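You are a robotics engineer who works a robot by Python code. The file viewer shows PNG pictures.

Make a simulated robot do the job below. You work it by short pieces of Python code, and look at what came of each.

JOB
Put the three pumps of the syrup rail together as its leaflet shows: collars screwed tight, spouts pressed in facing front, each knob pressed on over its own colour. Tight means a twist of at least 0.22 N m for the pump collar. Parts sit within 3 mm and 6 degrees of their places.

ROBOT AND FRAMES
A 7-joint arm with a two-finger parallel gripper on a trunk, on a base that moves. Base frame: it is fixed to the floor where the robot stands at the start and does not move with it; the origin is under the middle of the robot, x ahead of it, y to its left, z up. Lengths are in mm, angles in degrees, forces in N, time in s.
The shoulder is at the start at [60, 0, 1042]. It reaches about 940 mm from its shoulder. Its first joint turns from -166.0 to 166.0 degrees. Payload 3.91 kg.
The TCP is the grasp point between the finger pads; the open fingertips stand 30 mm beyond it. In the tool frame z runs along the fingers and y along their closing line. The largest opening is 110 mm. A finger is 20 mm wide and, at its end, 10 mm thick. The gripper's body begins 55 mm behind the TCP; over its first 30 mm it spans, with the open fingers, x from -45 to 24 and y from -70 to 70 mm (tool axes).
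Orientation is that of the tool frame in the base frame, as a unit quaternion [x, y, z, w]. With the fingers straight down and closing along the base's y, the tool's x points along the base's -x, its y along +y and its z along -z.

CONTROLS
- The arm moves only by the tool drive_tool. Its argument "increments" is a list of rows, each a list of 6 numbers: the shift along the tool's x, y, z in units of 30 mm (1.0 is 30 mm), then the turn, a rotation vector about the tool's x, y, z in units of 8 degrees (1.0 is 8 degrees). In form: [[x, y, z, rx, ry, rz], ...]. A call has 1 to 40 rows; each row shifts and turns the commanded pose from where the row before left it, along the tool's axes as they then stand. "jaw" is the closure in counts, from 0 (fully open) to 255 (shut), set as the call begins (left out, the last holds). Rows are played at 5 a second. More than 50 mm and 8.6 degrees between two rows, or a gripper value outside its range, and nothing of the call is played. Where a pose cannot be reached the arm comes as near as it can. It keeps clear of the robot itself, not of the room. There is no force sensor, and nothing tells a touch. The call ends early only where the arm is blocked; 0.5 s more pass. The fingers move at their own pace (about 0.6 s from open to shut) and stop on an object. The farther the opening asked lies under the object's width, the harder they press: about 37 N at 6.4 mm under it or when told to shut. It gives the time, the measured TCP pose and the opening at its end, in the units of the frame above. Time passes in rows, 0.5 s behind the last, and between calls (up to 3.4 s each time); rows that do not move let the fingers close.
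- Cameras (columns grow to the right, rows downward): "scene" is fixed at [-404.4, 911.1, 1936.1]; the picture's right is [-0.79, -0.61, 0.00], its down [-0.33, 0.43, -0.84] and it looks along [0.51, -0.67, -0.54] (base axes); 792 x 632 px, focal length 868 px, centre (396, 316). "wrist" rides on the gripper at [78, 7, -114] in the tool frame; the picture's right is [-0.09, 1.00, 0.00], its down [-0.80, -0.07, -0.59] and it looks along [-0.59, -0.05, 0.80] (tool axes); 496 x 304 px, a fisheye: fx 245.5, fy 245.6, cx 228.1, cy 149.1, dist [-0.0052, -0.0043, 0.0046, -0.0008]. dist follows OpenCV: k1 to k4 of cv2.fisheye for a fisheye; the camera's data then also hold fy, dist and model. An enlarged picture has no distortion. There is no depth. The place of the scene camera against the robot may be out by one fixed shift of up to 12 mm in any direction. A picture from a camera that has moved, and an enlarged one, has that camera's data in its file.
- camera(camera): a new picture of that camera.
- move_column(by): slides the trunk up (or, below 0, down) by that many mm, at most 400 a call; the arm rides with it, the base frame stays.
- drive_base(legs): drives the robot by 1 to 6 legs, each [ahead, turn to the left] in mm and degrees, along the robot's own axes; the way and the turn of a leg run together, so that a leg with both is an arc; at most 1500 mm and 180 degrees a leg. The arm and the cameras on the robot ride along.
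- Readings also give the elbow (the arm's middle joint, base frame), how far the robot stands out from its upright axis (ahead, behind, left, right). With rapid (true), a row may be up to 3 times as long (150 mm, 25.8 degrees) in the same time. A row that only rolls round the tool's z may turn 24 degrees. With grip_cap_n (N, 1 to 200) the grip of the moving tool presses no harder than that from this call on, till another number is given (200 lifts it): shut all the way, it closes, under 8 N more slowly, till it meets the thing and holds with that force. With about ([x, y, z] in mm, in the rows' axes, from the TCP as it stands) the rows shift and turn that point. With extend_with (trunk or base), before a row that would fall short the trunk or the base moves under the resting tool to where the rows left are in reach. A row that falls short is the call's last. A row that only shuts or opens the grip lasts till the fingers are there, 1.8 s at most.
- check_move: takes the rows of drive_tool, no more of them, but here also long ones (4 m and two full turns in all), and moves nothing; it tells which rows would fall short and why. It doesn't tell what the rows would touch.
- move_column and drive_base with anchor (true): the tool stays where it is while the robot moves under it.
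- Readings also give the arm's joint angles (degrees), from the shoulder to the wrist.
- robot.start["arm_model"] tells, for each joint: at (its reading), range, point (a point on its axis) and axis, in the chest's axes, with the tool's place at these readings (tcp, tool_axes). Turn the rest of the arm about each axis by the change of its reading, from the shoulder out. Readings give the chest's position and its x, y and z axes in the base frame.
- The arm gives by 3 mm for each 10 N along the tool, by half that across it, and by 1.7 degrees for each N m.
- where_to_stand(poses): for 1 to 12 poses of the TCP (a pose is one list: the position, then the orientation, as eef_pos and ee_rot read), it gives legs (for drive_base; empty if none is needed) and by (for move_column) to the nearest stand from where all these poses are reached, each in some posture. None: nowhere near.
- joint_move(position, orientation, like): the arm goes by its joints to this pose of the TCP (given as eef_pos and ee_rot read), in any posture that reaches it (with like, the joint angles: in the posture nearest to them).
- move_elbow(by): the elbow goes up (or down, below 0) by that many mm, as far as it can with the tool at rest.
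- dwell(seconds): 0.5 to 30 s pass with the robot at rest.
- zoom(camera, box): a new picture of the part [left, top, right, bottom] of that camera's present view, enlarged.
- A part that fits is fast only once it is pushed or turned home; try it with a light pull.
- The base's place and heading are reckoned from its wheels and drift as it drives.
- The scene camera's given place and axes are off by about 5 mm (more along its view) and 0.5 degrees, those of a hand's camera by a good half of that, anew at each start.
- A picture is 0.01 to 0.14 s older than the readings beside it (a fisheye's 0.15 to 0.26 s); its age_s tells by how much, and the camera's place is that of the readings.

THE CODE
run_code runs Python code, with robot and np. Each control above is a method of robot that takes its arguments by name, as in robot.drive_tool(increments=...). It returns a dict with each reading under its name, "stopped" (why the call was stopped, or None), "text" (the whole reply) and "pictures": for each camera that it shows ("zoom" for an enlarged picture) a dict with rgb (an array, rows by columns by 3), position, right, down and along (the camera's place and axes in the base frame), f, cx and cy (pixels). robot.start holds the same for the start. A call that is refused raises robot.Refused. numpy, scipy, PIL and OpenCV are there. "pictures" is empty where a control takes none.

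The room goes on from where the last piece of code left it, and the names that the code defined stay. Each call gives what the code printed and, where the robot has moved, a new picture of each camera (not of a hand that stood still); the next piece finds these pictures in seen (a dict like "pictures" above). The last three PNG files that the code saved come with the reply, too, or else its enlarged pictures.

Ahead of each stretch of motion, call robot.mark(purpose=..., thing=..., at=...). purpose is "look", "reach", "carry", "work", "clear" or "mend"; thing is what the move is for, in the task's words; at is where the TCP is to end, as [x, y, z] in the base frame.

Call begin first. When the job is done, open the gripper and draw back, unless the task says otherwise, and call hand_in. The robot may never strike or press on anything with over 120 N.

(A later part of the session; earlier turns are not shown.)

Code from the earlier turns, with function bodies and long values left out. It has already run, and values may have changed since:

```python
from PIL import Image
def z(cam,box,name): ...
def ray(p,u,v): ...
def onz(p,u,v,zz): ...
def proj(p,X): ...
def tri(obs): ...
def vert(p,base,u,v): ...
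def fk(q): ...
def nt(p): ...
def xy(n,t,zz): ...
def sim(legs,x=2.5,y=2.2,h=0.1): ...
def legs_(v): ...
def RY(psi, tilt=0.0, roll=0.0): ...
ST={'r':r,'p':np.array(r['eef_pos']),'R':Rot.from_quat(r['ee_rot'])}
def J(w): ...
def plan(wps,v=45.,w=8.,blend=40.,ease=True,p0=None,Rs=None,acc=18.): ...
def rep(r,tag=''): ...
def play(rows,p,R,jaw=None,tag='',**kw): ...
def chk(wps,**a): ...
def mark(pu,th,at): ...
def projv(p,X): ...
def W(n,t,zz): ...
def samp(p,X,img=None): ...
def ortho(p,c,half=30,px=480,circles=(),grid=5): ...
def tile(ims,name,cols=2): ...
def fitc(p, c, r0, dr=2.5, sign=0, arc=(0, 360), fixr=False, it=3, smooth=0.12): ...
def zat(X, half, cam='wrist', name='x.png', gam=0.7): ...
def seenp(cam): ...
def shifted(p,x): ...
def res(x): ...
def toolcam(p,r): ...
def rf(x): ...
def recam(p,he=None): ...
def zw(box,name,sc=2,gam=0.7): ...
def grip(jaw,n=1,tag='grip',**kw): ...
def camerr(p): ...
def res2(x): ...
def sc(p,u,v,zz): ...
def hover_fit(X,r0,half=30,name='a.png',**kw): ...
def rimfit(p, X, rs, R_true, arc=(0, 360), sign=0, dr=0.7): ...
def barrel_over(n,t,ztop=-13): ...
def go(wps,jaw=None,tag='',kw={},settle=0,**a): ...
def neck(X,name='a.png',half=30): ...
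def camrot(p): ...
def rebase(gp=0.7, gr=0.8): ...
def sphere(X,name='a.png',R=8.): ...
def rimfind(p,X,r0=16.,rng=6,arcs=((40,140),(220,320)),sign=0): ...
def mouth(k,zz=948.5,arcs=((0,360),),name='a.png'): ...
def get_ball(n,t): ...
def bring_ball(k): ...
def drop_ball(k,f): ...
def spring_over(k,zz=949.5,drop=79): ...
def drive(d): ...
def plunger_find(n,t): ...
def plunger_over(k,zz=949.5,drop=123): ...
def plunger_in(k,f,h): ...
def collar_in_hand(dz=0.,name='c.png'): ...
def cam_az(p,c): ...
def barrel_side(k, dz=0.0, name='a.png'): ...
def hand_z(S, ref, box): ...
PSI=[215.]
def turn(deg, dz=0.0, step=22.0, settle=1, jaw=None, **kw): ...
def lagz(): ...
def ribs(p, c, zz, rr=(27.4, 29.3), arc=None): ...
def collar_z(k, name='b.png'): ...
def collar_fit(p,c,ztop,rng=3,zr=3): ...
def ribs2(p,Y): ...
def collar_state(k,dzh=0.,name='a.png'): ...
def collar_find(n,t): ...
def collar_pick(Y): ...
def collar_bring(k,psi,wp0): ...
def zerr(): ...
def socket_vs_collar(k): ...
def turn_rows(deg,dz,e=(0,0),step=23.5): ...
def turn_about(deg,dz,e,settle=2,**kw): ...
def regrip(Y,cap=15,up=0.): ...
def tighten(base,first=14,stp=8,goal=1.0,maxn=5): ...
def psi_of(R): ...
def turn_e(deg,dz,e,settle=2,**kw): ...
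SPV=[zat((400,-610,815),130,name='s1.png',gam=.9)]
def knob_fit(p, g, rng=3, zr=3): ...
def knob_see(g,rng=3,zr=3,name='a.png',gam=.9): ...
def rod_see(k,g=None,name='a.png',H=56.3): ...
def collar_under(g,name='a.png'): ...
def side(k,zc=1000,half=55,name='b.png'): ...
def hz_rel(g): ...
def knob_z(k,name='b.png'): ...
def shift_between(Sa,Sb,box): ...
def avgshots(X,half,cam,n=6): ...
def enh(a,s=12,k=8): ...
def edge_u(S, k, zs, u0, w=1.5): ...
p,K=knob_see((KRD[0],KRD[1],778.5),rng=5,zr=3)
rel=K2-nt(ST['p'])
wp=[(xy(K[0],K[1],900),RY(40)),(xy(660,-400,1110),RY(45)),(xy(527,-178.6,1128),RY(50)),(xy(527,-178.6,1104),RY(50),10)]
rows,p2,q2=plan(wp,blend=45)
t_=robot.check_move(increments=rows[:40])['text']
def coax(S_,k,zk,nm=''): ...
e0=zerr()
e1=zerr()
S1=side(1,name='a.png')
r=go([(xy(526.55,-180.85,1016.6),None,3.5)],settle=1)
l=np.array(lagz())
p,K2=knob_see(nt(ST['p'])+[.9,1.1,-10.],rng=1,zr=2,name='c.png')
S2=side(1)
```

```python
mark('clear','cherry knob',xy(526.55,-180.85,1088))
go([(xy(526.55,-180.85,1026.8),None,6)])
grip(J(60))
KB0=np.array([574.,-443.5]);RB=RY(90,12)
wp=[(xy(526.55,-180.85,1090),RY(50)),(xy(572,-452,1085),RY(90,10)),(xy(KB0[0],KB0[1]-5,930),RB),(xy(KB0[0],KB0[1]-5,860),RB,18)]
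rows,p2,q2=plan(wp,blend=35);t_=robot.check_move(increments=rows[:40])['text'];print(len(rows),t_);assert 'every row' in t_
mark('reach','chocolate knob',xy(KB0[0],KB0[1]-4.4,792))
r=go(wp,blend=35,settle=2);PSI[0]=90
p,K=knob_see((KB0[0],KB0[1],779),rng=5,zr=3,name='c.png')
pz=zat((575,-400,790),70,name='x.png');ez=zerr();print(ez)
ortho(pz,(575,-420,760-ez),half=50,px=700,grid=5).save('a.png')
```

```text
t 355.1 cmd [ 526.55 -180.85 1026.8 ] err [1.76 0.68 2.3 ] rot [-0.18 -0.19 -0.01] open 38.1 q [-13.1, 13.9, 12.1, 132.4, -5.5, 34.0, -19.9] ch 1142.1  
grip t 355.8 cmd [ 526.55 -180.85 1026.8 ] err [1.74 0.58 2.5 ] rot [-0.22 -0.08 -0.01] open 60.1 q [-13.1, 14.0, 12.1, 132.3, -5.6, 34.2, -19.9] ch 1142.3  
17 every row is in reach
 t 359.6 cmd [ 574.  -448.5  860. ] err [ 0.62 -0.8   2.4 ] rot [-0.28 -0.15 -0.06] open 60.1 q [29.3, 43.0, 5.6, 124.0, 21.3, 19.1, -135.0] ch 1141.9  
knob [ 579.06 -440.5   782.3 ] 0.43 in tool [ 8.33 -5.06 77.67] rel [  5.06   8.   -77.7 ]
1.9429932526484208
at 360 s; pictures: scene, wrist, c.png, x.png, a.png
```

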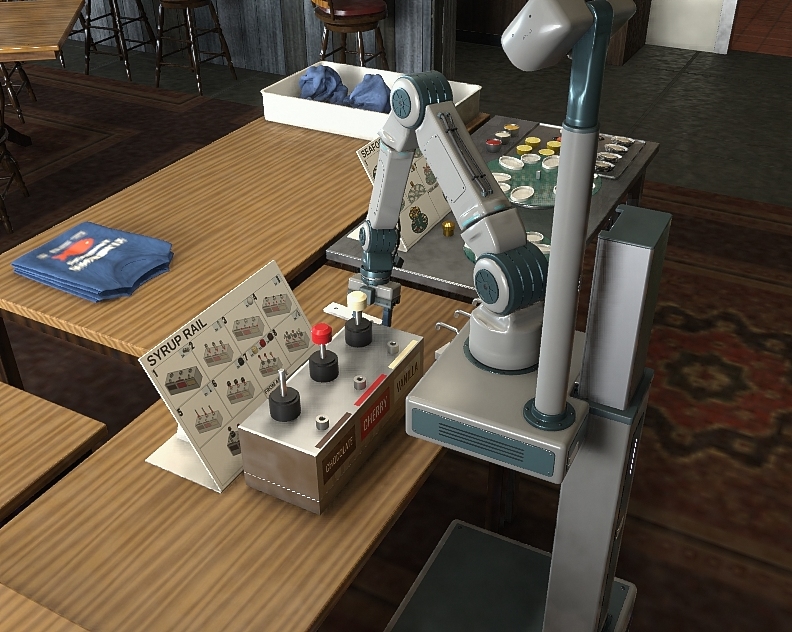

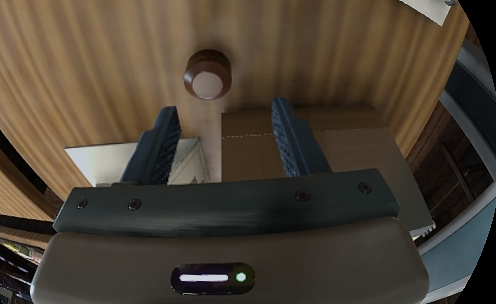

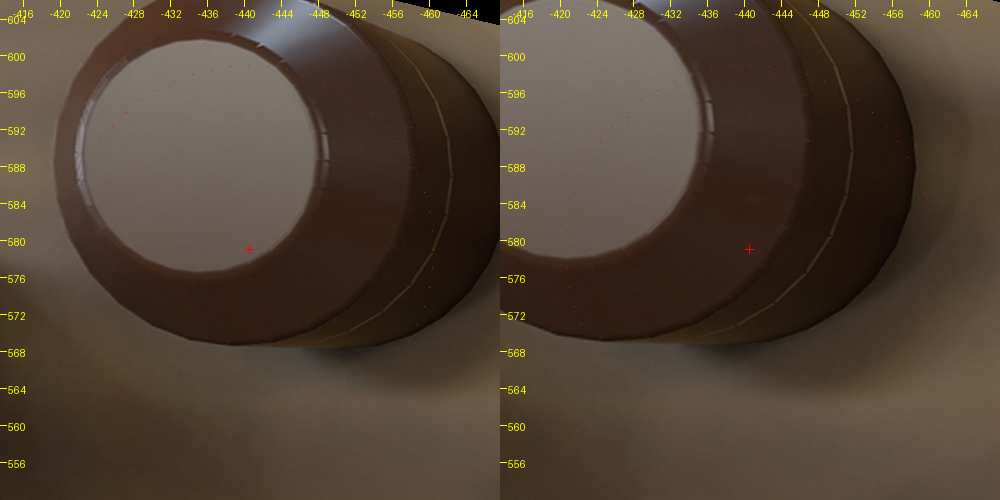

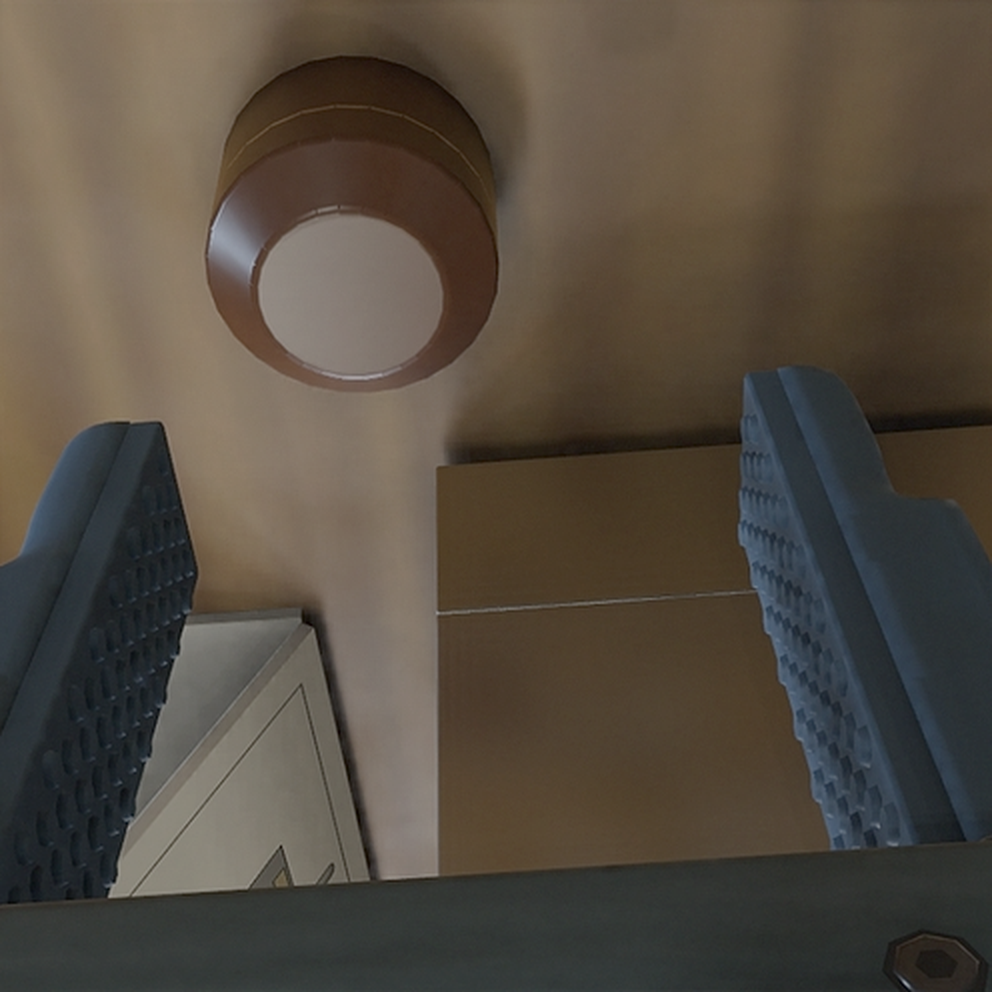

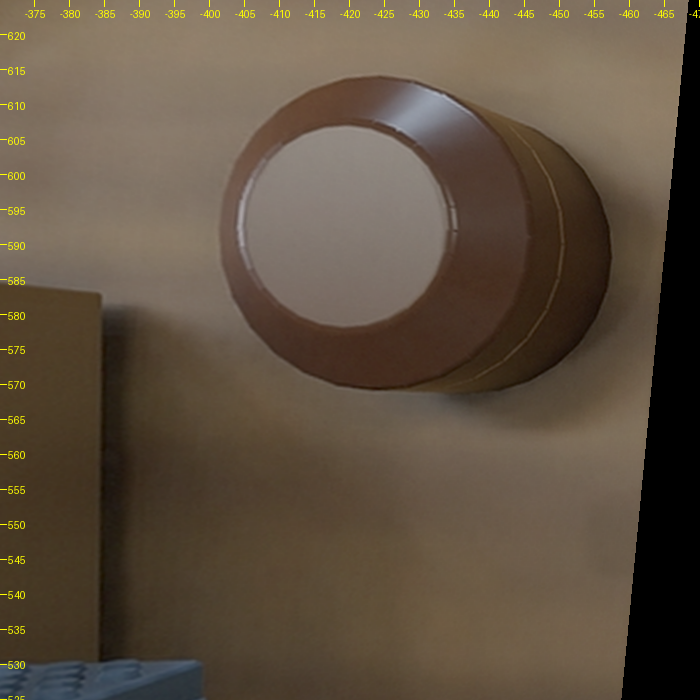

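```python
p,K=knob_see((588.5,-437.8,780),rng=3,zr=3,name='c.png')
print(robot.check_move(increments=plan([(xy(K[0],K[1]-4.4,832),None),(xy(K[0],K[1]-4.4,K[2]+12.3),None)],v=16,blend=8)[0])['text'])
```

```text
knob [ 588.75 -437.62  780.39] 1.04 in tool [  5.91 -14.75  80.13] rel [ 14.75  10.88 -79.61]
every row is in reach
at 360 s; pictures: scene, wrist, x.png, c.png
```

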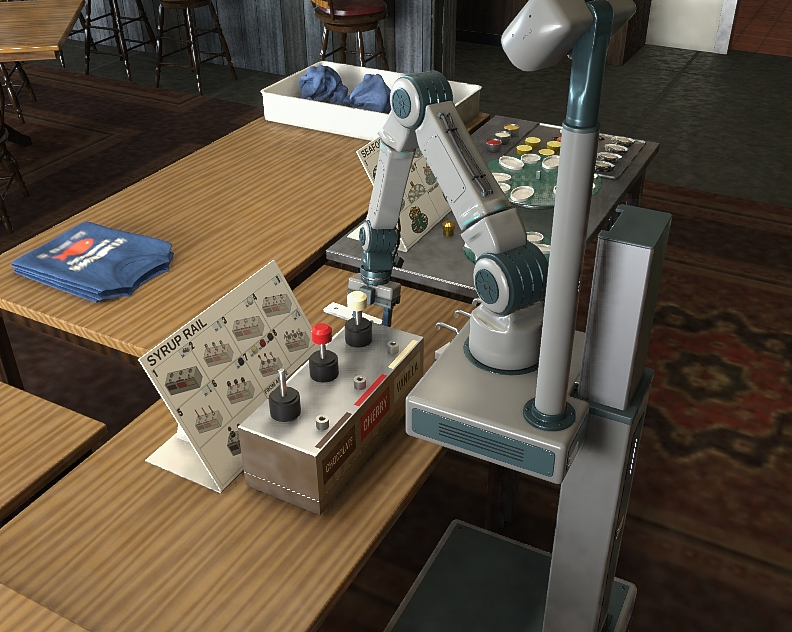

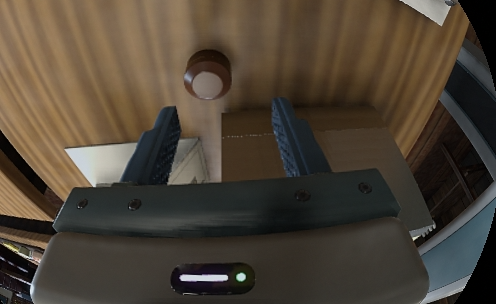

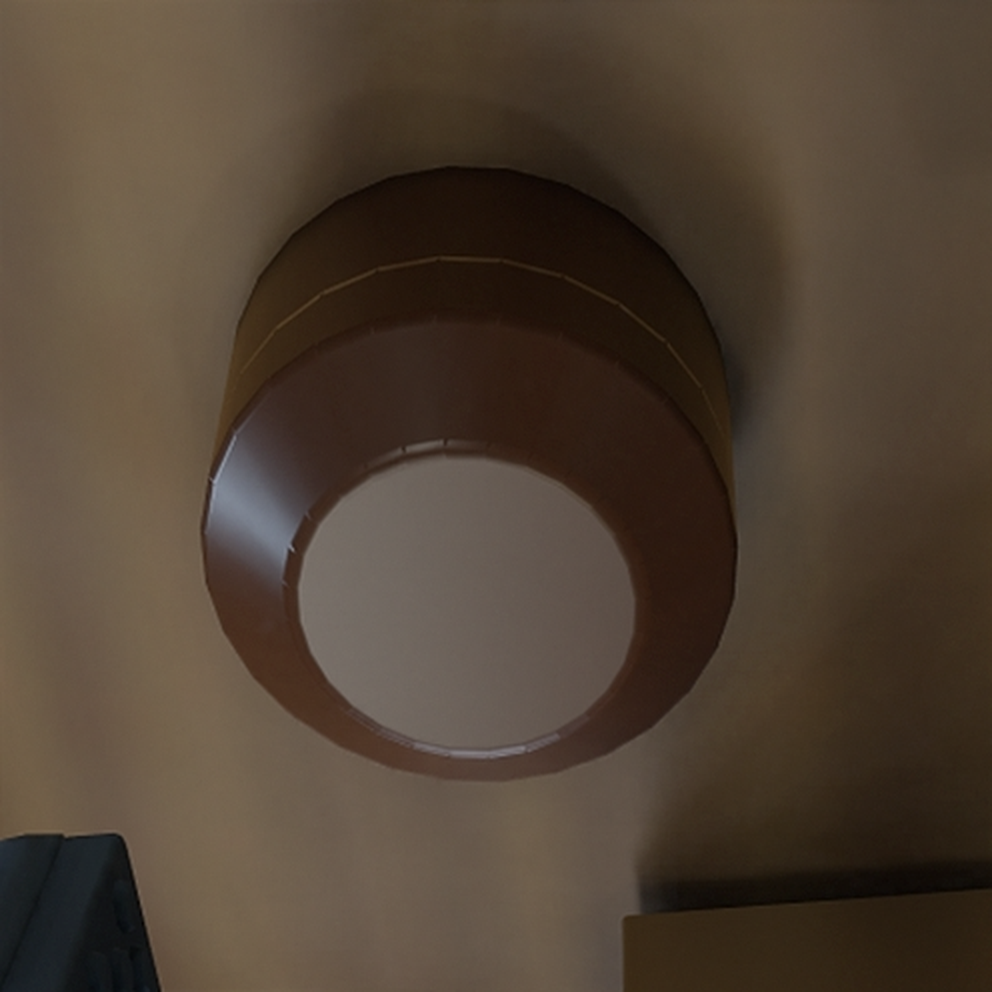

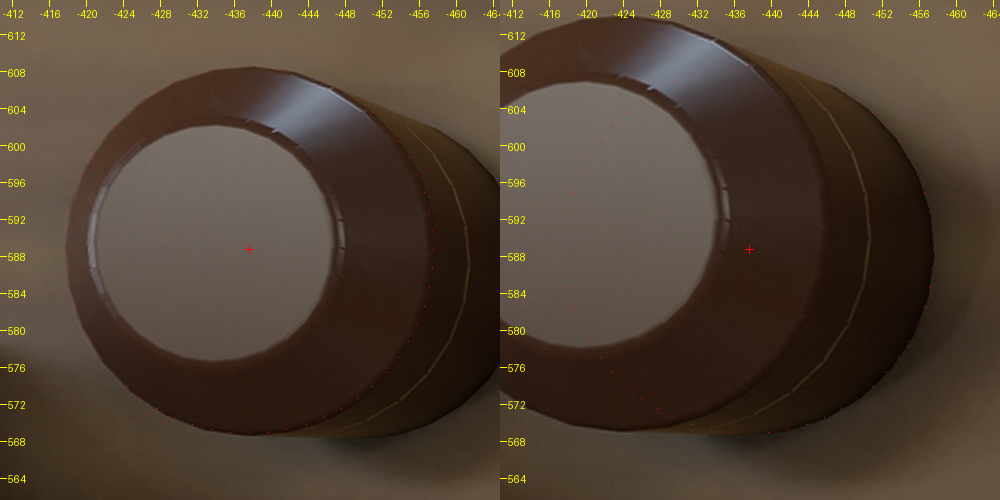

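```python
mark('reach','chocolate knob',xy(K[0],K[1]-4.4,K[2]+12.3))
go([(xy(K[0],K[1]-4.4,832),None),(xy(K[0],K[1]-4.4,K[2]+12.3),None)],v=16,blend=8)
r=grip(255,n=3);assert 35<r['opening']<41;p,K2=knob_see(K,name='c.png');rel=K2-nt(ST['p'])
g0=np.array([528.5,-44.])-rel[:2]
mark('carry','chocolate knob',xy(g0[0],g0[1],1030))
wp=[(xy(K[0],K[1]-8,1112),RB),(xy(g0[0],g0[1],1115),RB),(xy(g0[0],g0[1],1088),RB,10)]
rows,p2,q2=plan(wp,blend=55);t_=robot.check_move(increments=rows[:40])['text'];print(len(rows),t_);assert 'every row' in t_
r=go(wp,blend=55,settle=3)
p,K2=knob_see(nt(ST['p'])+rel,rng=1.5,zr=1.5,name='c.png')
pr,YC,RT=rod_see(0,H=56.2)
```

```text
t 361.0 cmd [ 588.75 -442.02  792.69] err [ 1.48 -1.28  2.71] rot [-0.28 -0.15 -0.06] open 60.1 q [29.3, 53.8, 7.4, 118.6, 20.8, 13.4, -134.5] ch 1141.9  
grip t 362.0 cmd [ 588.75 -442.02  792.69] err [ 1.64 -0.9   2.41] rot [-0.28 -0.15 -0.06] open 38.3 q [29.3, 53.9, 7.4, 118.6, 20.8, 13.4, -134.4] ch 1141.9  
knob [ 588.77 -438.27  779.22] 1.01 in tool [-0.87 -0.02 13.96] rel [  0.02   3.75 -13.47]
20 every row is in reach
 t 366.7 cmd [ 528.48  -47.75 1088.  ] err [2.42 1.19 1.  ] rot [-0.28 -0.15 -0.06] open 38.3 q [-16.4, 13.8, 22.0, 120.4, 6.3, 39.5, -56.4] ch 1141.1  
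knob [ 528.45  -44.07 1074.65] 1.11 in tool [-0.82  0.03 13.82] rel [ -0.03   3.68 -13.35]
ez 1.51 collar [529.   -47.2  955.64] 1.04 rod tip [528.76 -47.76   4.12   0.77]
at 367 s; pictures: scene, wrist, c.png, x.png, a.png
```

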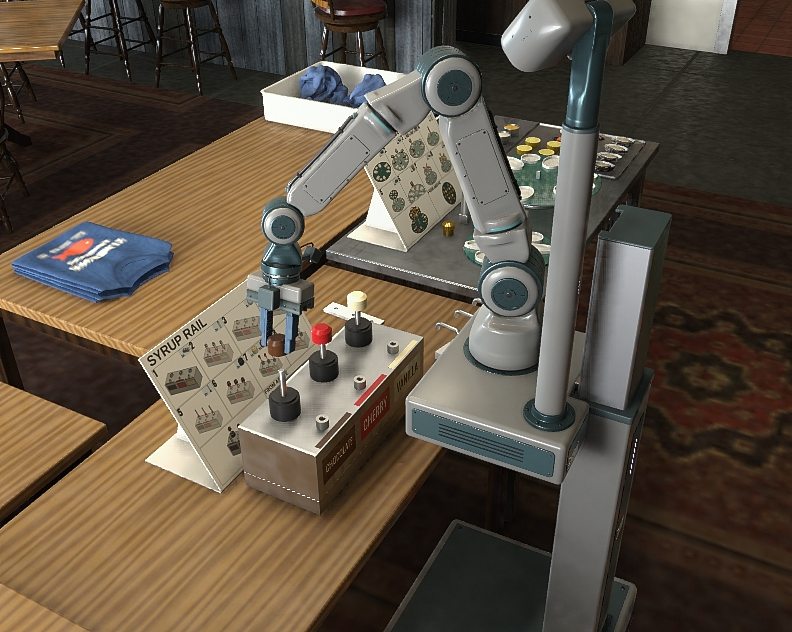

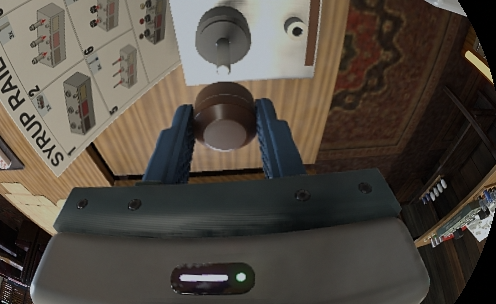

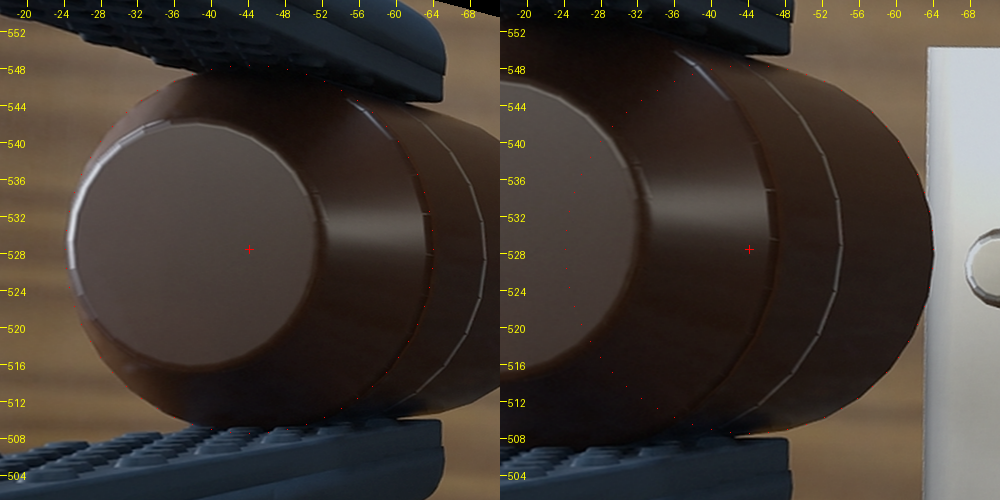

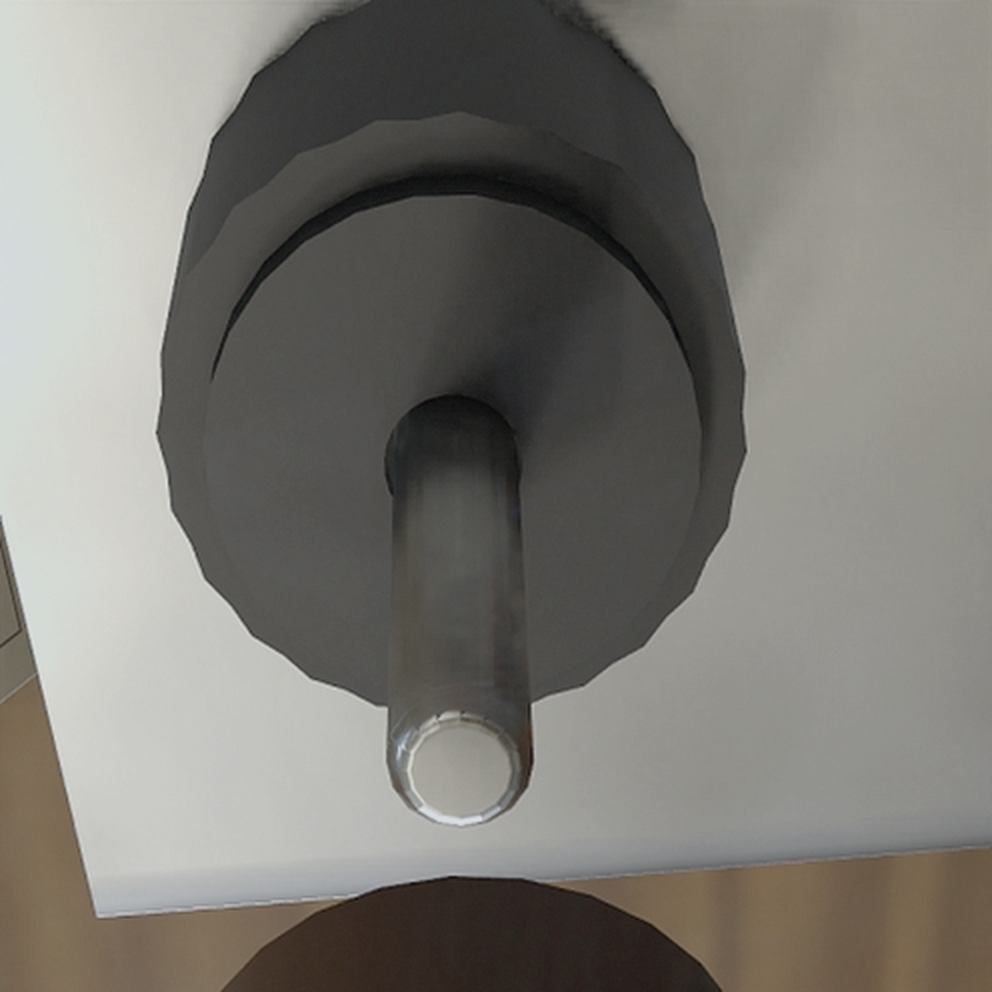

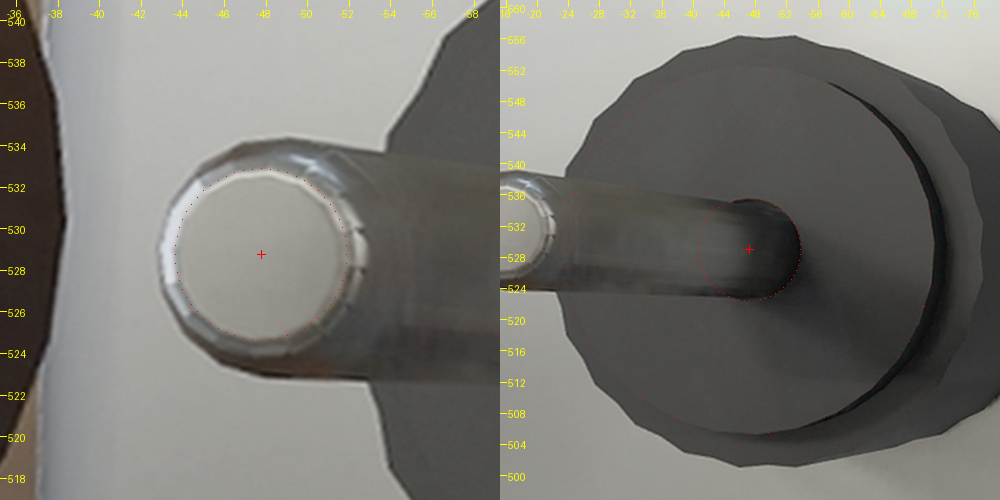

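```python
r=go([(xy(528.8,-49.95,1072),None,16),(xy(528.8,-49.95,1048),None,12)],blend=8,settle=3);ez=zerr()
p,K2=knob_see(nt(ST['p'])+[0,3.7,-13.35],rng=1,zr=1,name='c.png')
pc_,o=collar_under((529,-46.2));S1=side(0);coax(S1,0,1014.5,'above')
```

```text
t 368.2 cmd [ 528.8   -49.95 1048.  ] err [2.59 0.26 0.7 ] rot [-0.28 -0.15 -0.06] open 38.3 q [-16.8, 18.1, 21.4, 123.0, 5.0, 32.9, -56.5] ch 1141.1  
knob [ 528.79  -46.19 1034.48] 1.09 in tool [-0.87  0.01 14.01] rel [ -0.01   3.76 -13.52]
ez 0.46 [array([528.73, -45.42,  23.65,   1.  ]), array([528.75, -45.37,   6.58,   1.  ]), array([528.53, -46.39,  28.25,   0.54])] free fit [528.7  -46.   955.34]
above rod [-0.1  -0.1  -0.15] knob right [-0.36  0.02  0.12] left [ 0.06  0.06 -1.54]
at 368 s; pictures: scene, wrist, x.png, a.png, b.png
```

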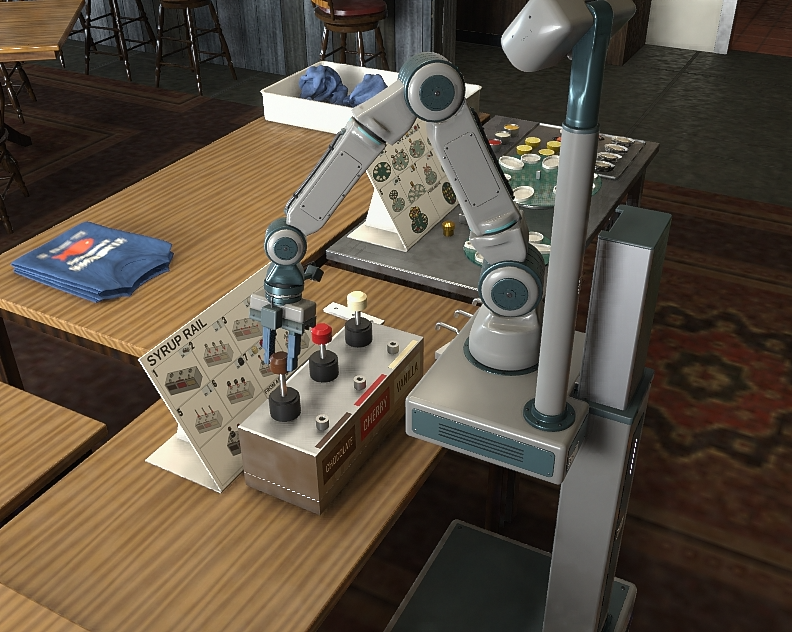

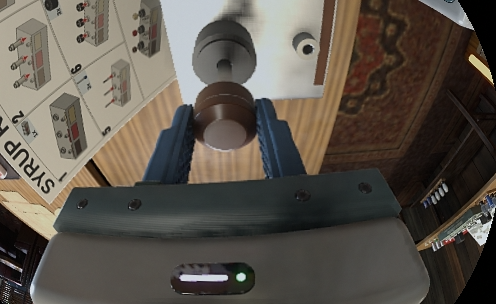

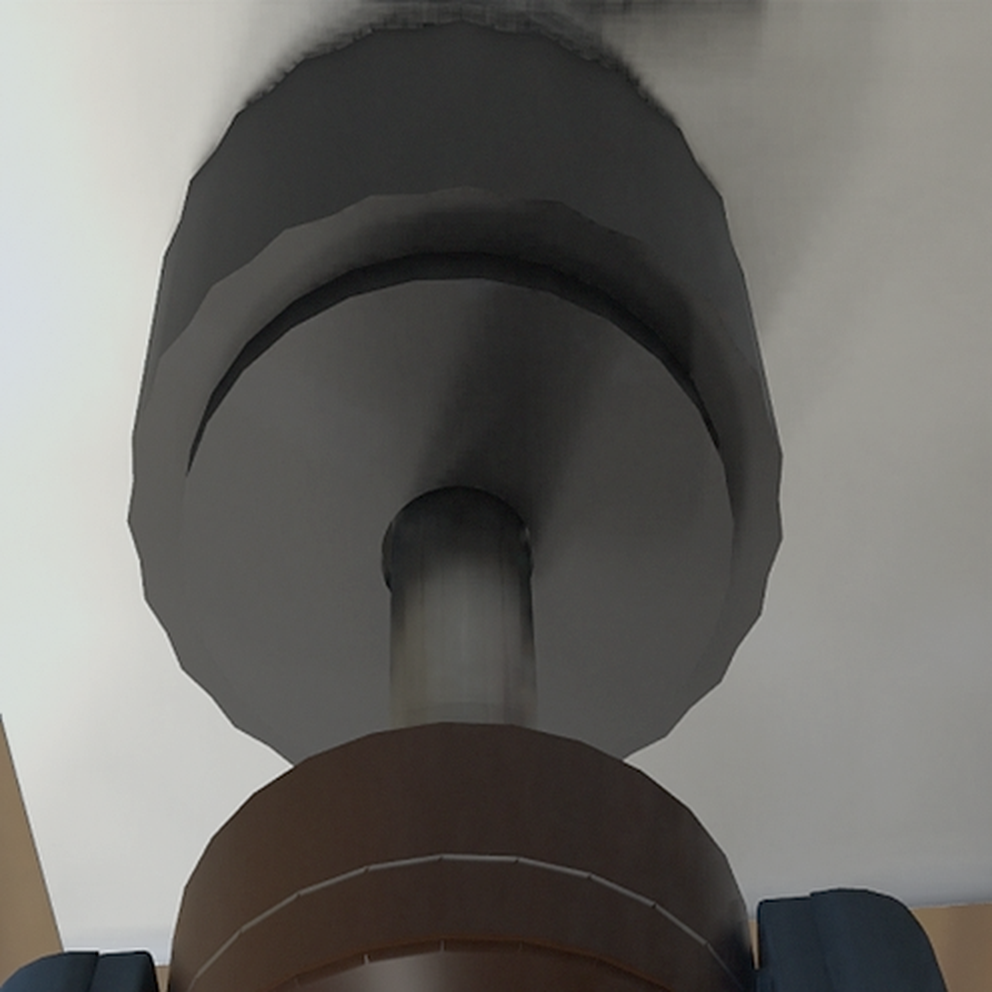

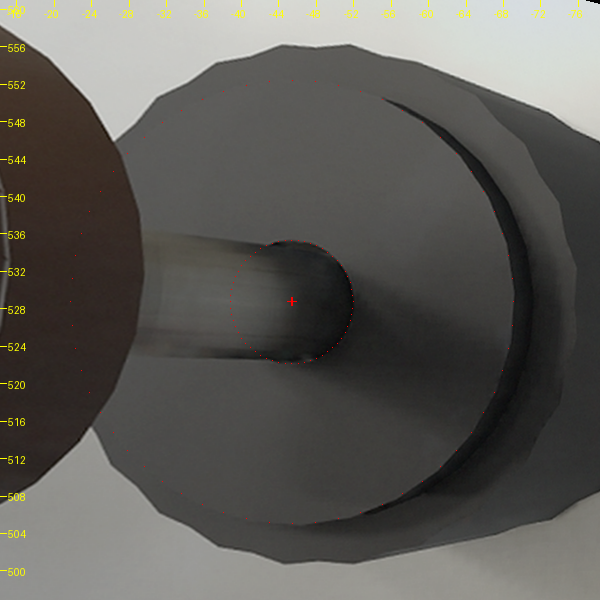

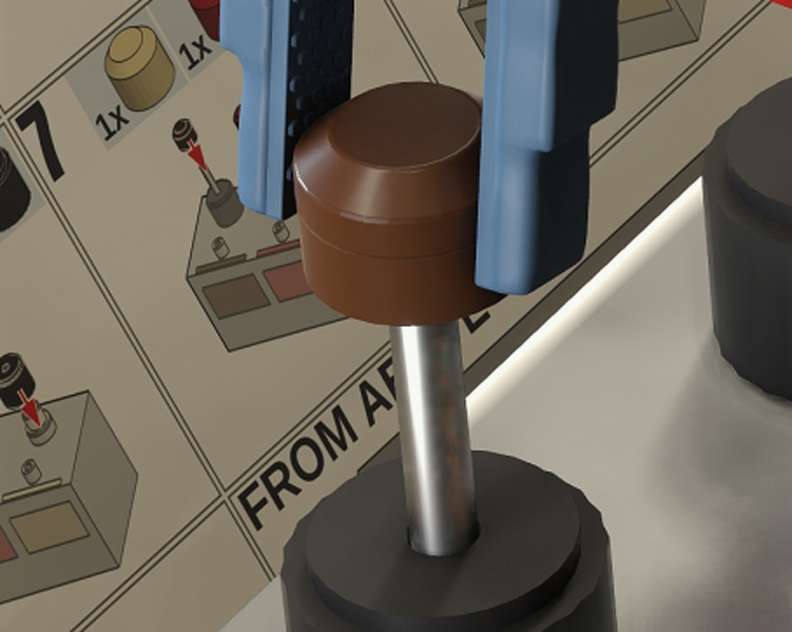

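```python
e0=zerr()
r=go([(xy(528.6,-49.4,1046.5),None,3),(xy(528.6,-49.4,1037.5),None,4)],blend=1,settle=1);e1=zerr();print(e0,e1);assert e1<e0+2.2
S1=side(0,name='a.png');coax(S1,0,1003,'in')
mark('work','chocolate knob',xy(528.6,-48.3,1020))
r=go([(xy(528.6,-49.4,1031),None,3.5),(xy(528.6,-48.3,1020),None,3.5)],blend=1,settle=2);l=np.array(lagz());print(l,'F≈%.0f'%((l[2:].mean()-(e0+e1)/2)/.3),'hand z %.1f'%(1020+l[2:].mean()))
p,K2=knob_see(nt(ST['p'])+[0,3.7,-13.3],rng=1,zr=2,name='c.png')
S2=side(0);coax(S2,0,996,'pressed')
```

```text
t 369.2 cmd [ 528.6  -49.4 1037.5] err [ 2.82 -0.09 -0.1 ] rot [-0.27  0.01 -0.04] open 38.3 q [-17.2, 19.4, 21.2, 123.5, 4.5, 31.3, -56.2] ch 1141.1  
0.4556876941420569 0.5388410870657481
in rod [0.08 0.09 0.06] knob right [-0.36 -0.08  0.1 ] left [0.04 0.02 0.06]
 t 370.9 cmd [ 528.6  -48.3 1020. ] err [ 2.38  0.41 10.8 ] rot [-0.12 -0.15 -0.22] open 38.3 q [-17.5, 20.5, 21.0, 123.6, 4.1, 29.9, -55.9] ch 1140.8  
[-0.22 -0.09 10.8  11.21] F≈35 hand z 1031.0
knob [ 528.59  -44.52 1006.63] 1.07 in tool [-0.92  0.01 13.86] rel [ -0.01   3.78 -13.37]
pressed rod [-0.31 -0.33 -0.35] knob right [-0.84 -0.62 -0.4 ] left [-0.42 -0.24 -0.14]
at 371 s; pictures: scene, wrist, x.png, c.png, b.png
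```

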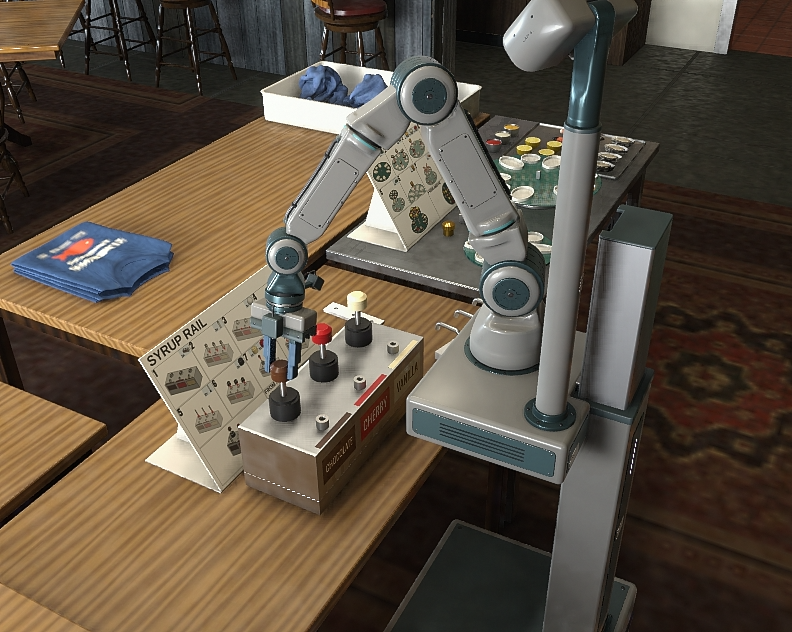

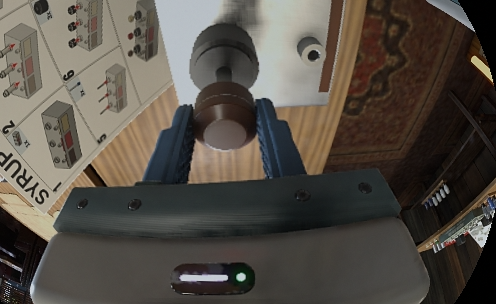

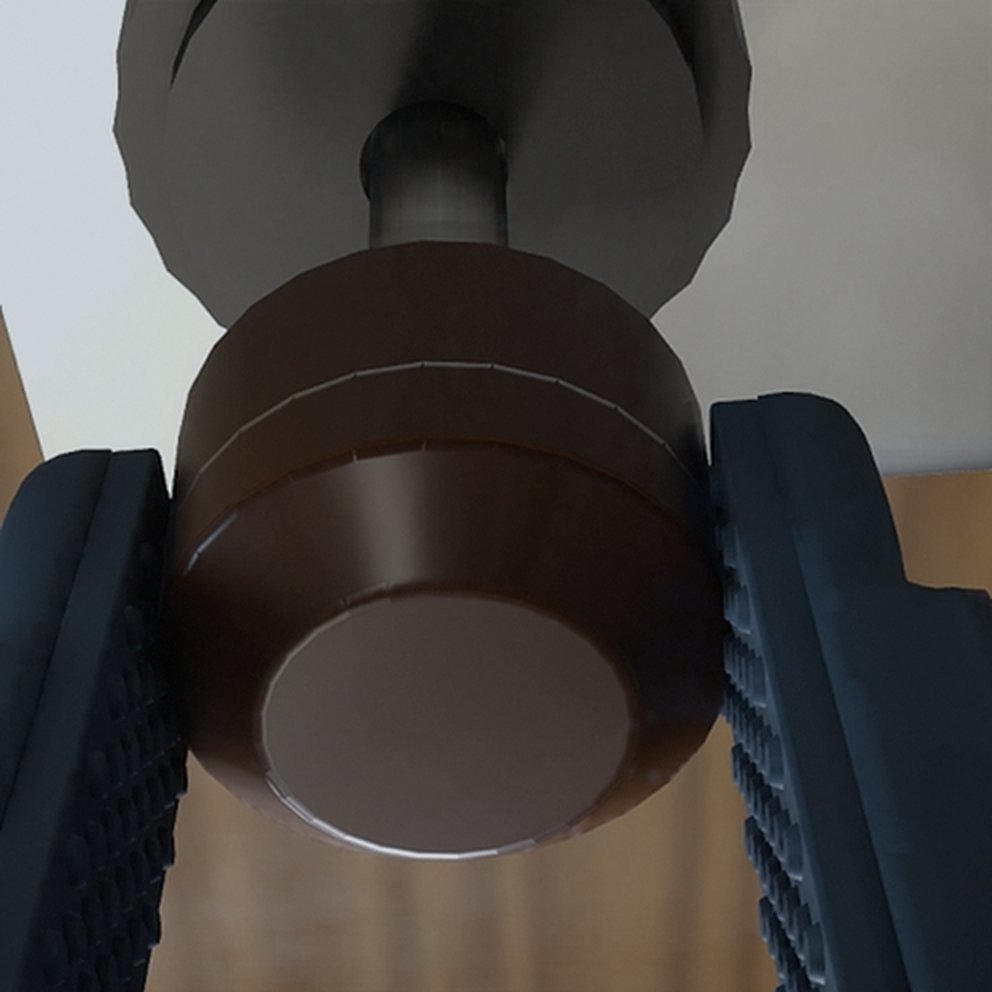

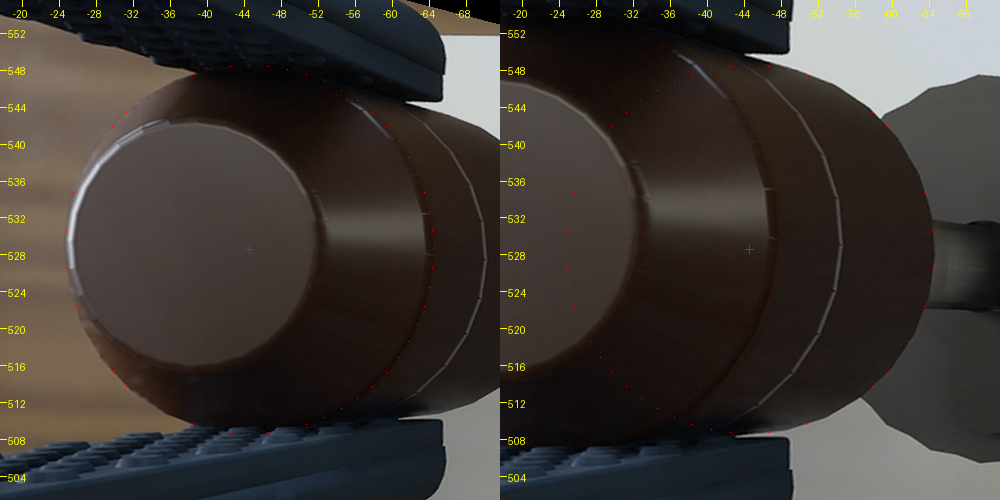

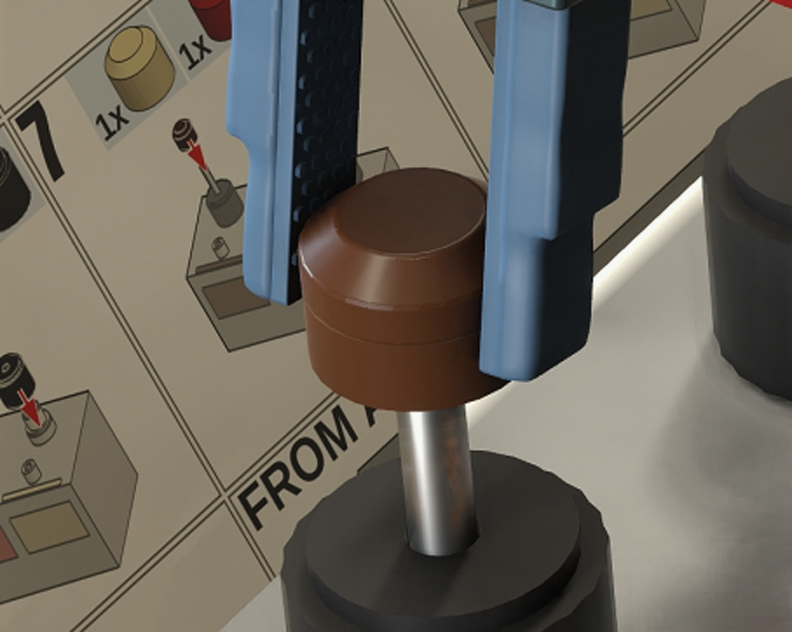

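```python
Image.fromarray(SPV[1]['rgb']).save('a.png')
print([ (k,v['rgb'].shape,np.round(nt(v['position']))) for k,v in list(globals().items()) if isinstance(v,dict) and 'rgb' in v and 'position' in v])
Sx=zat((420,-580,820),110,cam='scene',name='b.png')
Sl=zat((690,-280,860),90,cam='scene',name='c.png')
```

```text
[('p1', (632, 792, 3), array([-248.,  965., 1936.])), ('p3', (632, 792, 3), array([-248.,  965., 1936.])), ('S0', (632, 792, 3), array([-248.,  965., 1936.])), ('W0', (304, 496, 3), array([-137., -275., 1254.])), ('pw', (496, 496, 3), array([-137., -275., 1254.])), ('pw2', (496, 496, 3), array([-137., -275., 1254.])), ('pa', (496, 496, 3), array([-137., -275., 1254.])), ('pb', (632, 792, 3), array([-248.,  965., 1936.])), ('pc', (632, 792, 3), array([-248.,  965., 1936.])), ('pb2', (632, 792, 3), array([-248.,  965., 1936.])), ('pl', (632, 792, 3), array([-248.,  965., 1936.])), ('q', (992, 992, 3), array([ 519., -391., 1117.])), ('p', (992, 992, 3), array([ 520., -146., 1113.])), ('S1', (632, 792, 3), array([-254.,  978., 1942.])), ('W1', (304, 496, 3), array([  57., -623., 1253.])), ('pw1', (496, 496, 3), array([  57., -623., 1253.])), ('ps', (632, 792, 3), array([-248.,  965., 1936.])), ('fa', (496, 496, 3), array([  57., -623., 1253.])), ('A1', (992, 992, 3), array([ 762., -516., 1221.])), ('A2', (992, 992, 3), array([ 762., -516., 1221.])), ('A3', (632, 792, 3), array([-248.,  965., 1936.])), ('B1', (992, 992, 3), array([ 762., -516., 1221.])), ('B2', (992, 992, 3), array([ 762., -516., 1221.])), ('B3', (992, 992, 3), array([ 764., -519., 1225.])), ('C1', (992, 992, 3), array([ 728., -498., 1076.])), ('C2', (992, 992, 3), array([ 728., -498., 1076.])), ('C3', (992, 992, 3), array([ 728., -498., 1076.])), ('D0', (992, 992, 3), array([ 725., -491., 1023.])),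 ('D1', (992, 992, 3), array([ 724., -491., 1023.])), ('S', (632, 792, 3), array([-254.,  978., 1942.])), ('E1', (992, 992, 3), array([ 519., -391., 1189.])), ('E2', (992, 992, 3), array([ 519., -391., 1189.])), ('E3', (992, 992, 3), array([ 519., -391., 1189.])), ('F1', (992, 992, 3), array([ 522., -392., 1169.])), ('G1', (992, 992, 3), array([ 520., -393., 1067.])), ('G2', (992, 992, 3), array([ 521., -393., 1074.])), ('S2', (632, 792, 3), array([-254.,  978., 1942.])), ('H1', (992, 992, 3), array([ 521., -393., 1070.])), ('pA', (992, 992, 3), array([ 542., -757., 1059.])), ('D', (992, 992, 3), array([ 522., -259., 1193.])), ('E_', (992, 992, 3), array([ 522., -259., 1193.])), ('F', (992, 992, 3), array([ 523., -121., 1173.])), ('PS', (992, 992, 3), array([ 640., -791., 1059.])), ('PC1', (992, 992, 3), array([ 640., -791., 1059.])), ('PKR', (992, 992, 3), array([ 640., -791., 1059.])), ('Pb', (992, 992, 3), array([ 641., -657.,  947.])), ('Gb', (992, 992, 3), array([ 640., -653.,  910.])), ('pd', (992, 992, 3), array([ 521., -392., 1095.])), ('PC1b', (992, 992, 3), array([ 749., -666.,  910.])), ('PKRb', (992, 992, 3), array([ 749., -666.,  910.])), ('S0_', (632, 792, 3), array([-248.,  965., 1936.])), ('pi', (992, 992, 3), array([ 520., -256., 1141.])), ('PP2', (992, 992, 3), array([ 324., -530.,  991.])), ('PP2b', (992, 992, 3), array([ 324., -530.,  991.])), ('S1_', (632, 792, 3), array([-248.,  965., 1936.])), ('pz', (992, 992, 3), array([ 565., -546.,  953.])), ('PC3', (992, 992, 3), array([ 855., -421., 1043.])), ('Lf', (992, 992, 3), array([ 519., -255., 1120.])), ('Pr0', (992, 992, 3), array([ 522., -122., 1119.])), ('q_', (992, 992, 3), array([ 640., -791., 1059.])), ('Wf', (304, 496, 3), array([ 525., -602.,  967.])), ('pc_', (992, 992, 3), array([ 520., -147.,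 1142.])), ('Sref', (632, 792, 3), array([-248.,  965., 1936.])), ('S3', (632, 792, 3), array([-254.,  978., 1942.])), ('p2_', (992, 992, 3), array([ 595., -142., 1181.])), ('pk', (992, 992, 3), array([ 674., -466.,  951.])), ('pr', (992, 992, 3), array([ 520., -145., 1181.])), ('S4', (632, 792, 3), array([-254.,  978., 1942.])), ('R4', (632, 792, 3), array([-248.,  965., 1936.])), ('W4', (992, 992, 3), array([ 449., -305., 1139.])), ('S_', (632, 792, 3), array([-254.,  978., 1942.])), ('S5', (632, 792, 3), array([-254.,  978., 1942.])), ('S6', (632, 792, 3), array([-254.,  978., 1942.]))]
at 371 s; pictures: a.png, b.png, c.png
```

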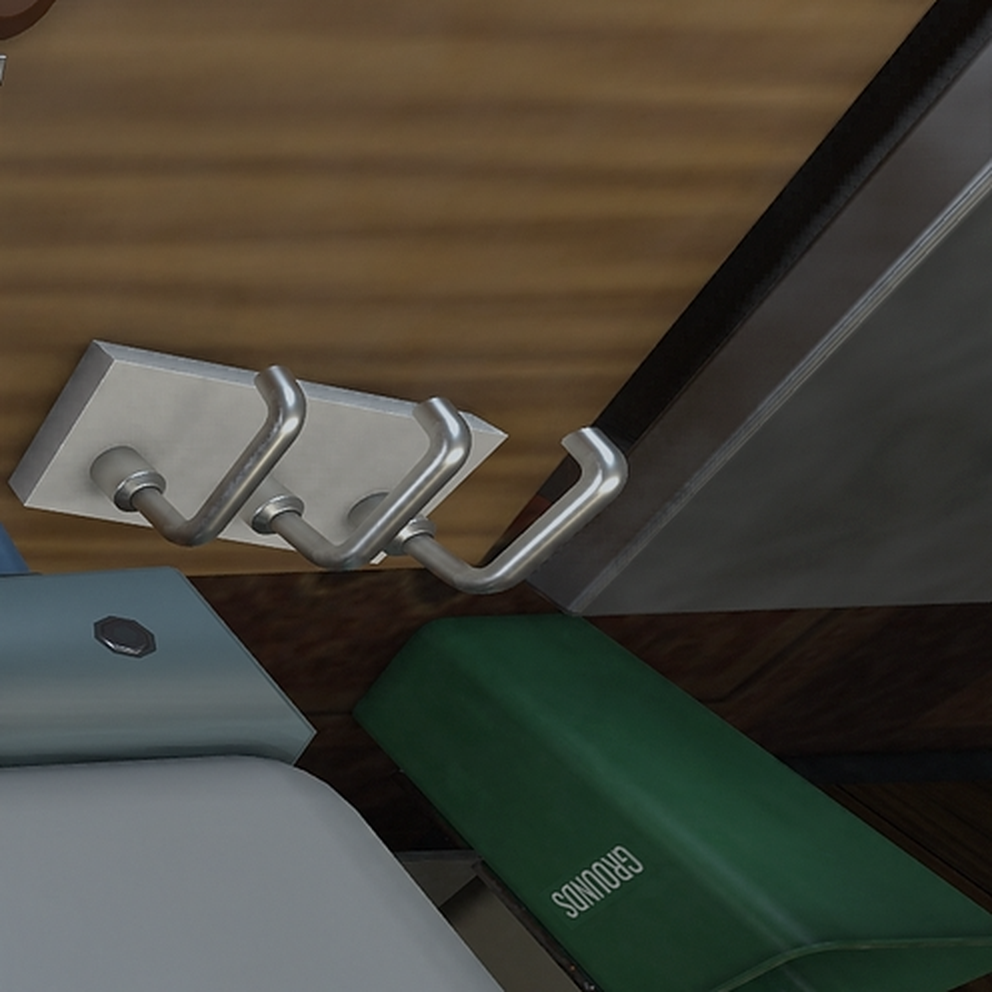

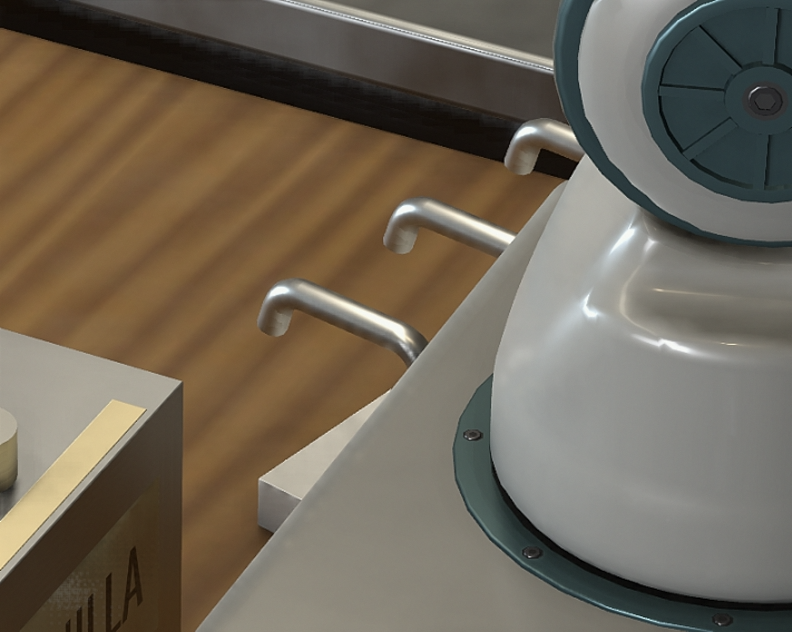

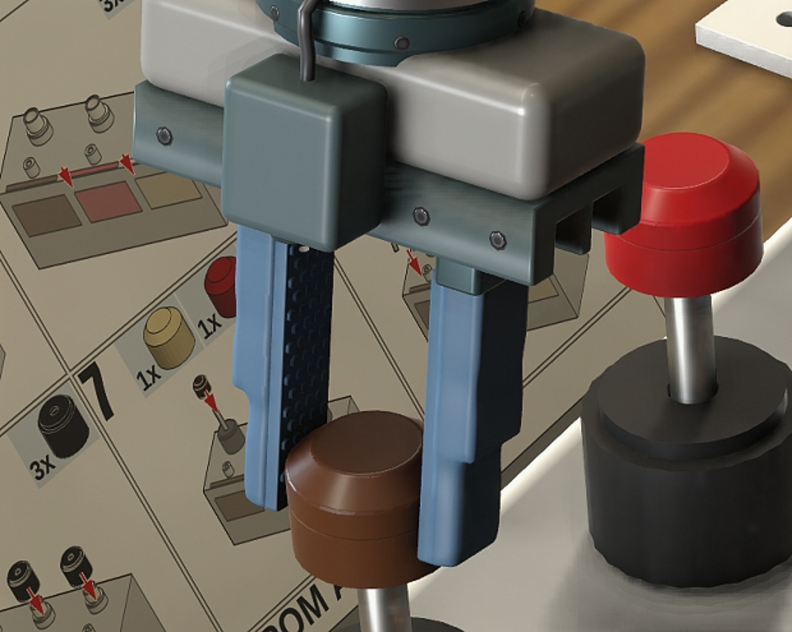

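```python
cands=[]
X=xy(400,-610,820)
for k,v in list(globals().items()):
    if isinstance(v,dict) and 'rgb' in v and 'position' in v:
        try:
            uv=proj(v,X);H_,W_=v['rgb'].shape[:2]
            if 0<uv[0]<W_ and 0<uv[1]<H_ and np.dot(X-v['position'],v['along'])>0: cands.append((k,round(v['f']/np.linalg.norm(X-v['position']),2)))
        except Exception as e: pass
print(cands)
cs=sorted(cands,key=lambda a:-a[1])[:3]
for (k,_),nm in zip(cs,('a.png','b.png','c.png')): Image.fromarray(globals()[k]['rgb']).save(nm)
```

```text
[('S0', np.float64(0.43)), ('W0', np.float64(0.32)), ('pw', np.float64(0.37)), ('pw2', np.float64(0.31)), ('pa', np.float64(0.52)), ('pb', np.float64(0.81)), ('pc', np.float64(1.22)), ('pb2', np.float64(1.35)), ('W1', np.float64(0.44)), ('pw1', np.float64(0.97)), ('ps', np.float64(1.04)), ('A2', np.float64(0.74)), ('A3', np.float64(1.08)), ('Sx', np.float64(2.85))]
at 371 s; pictures: a.png, b.png, c.png
```

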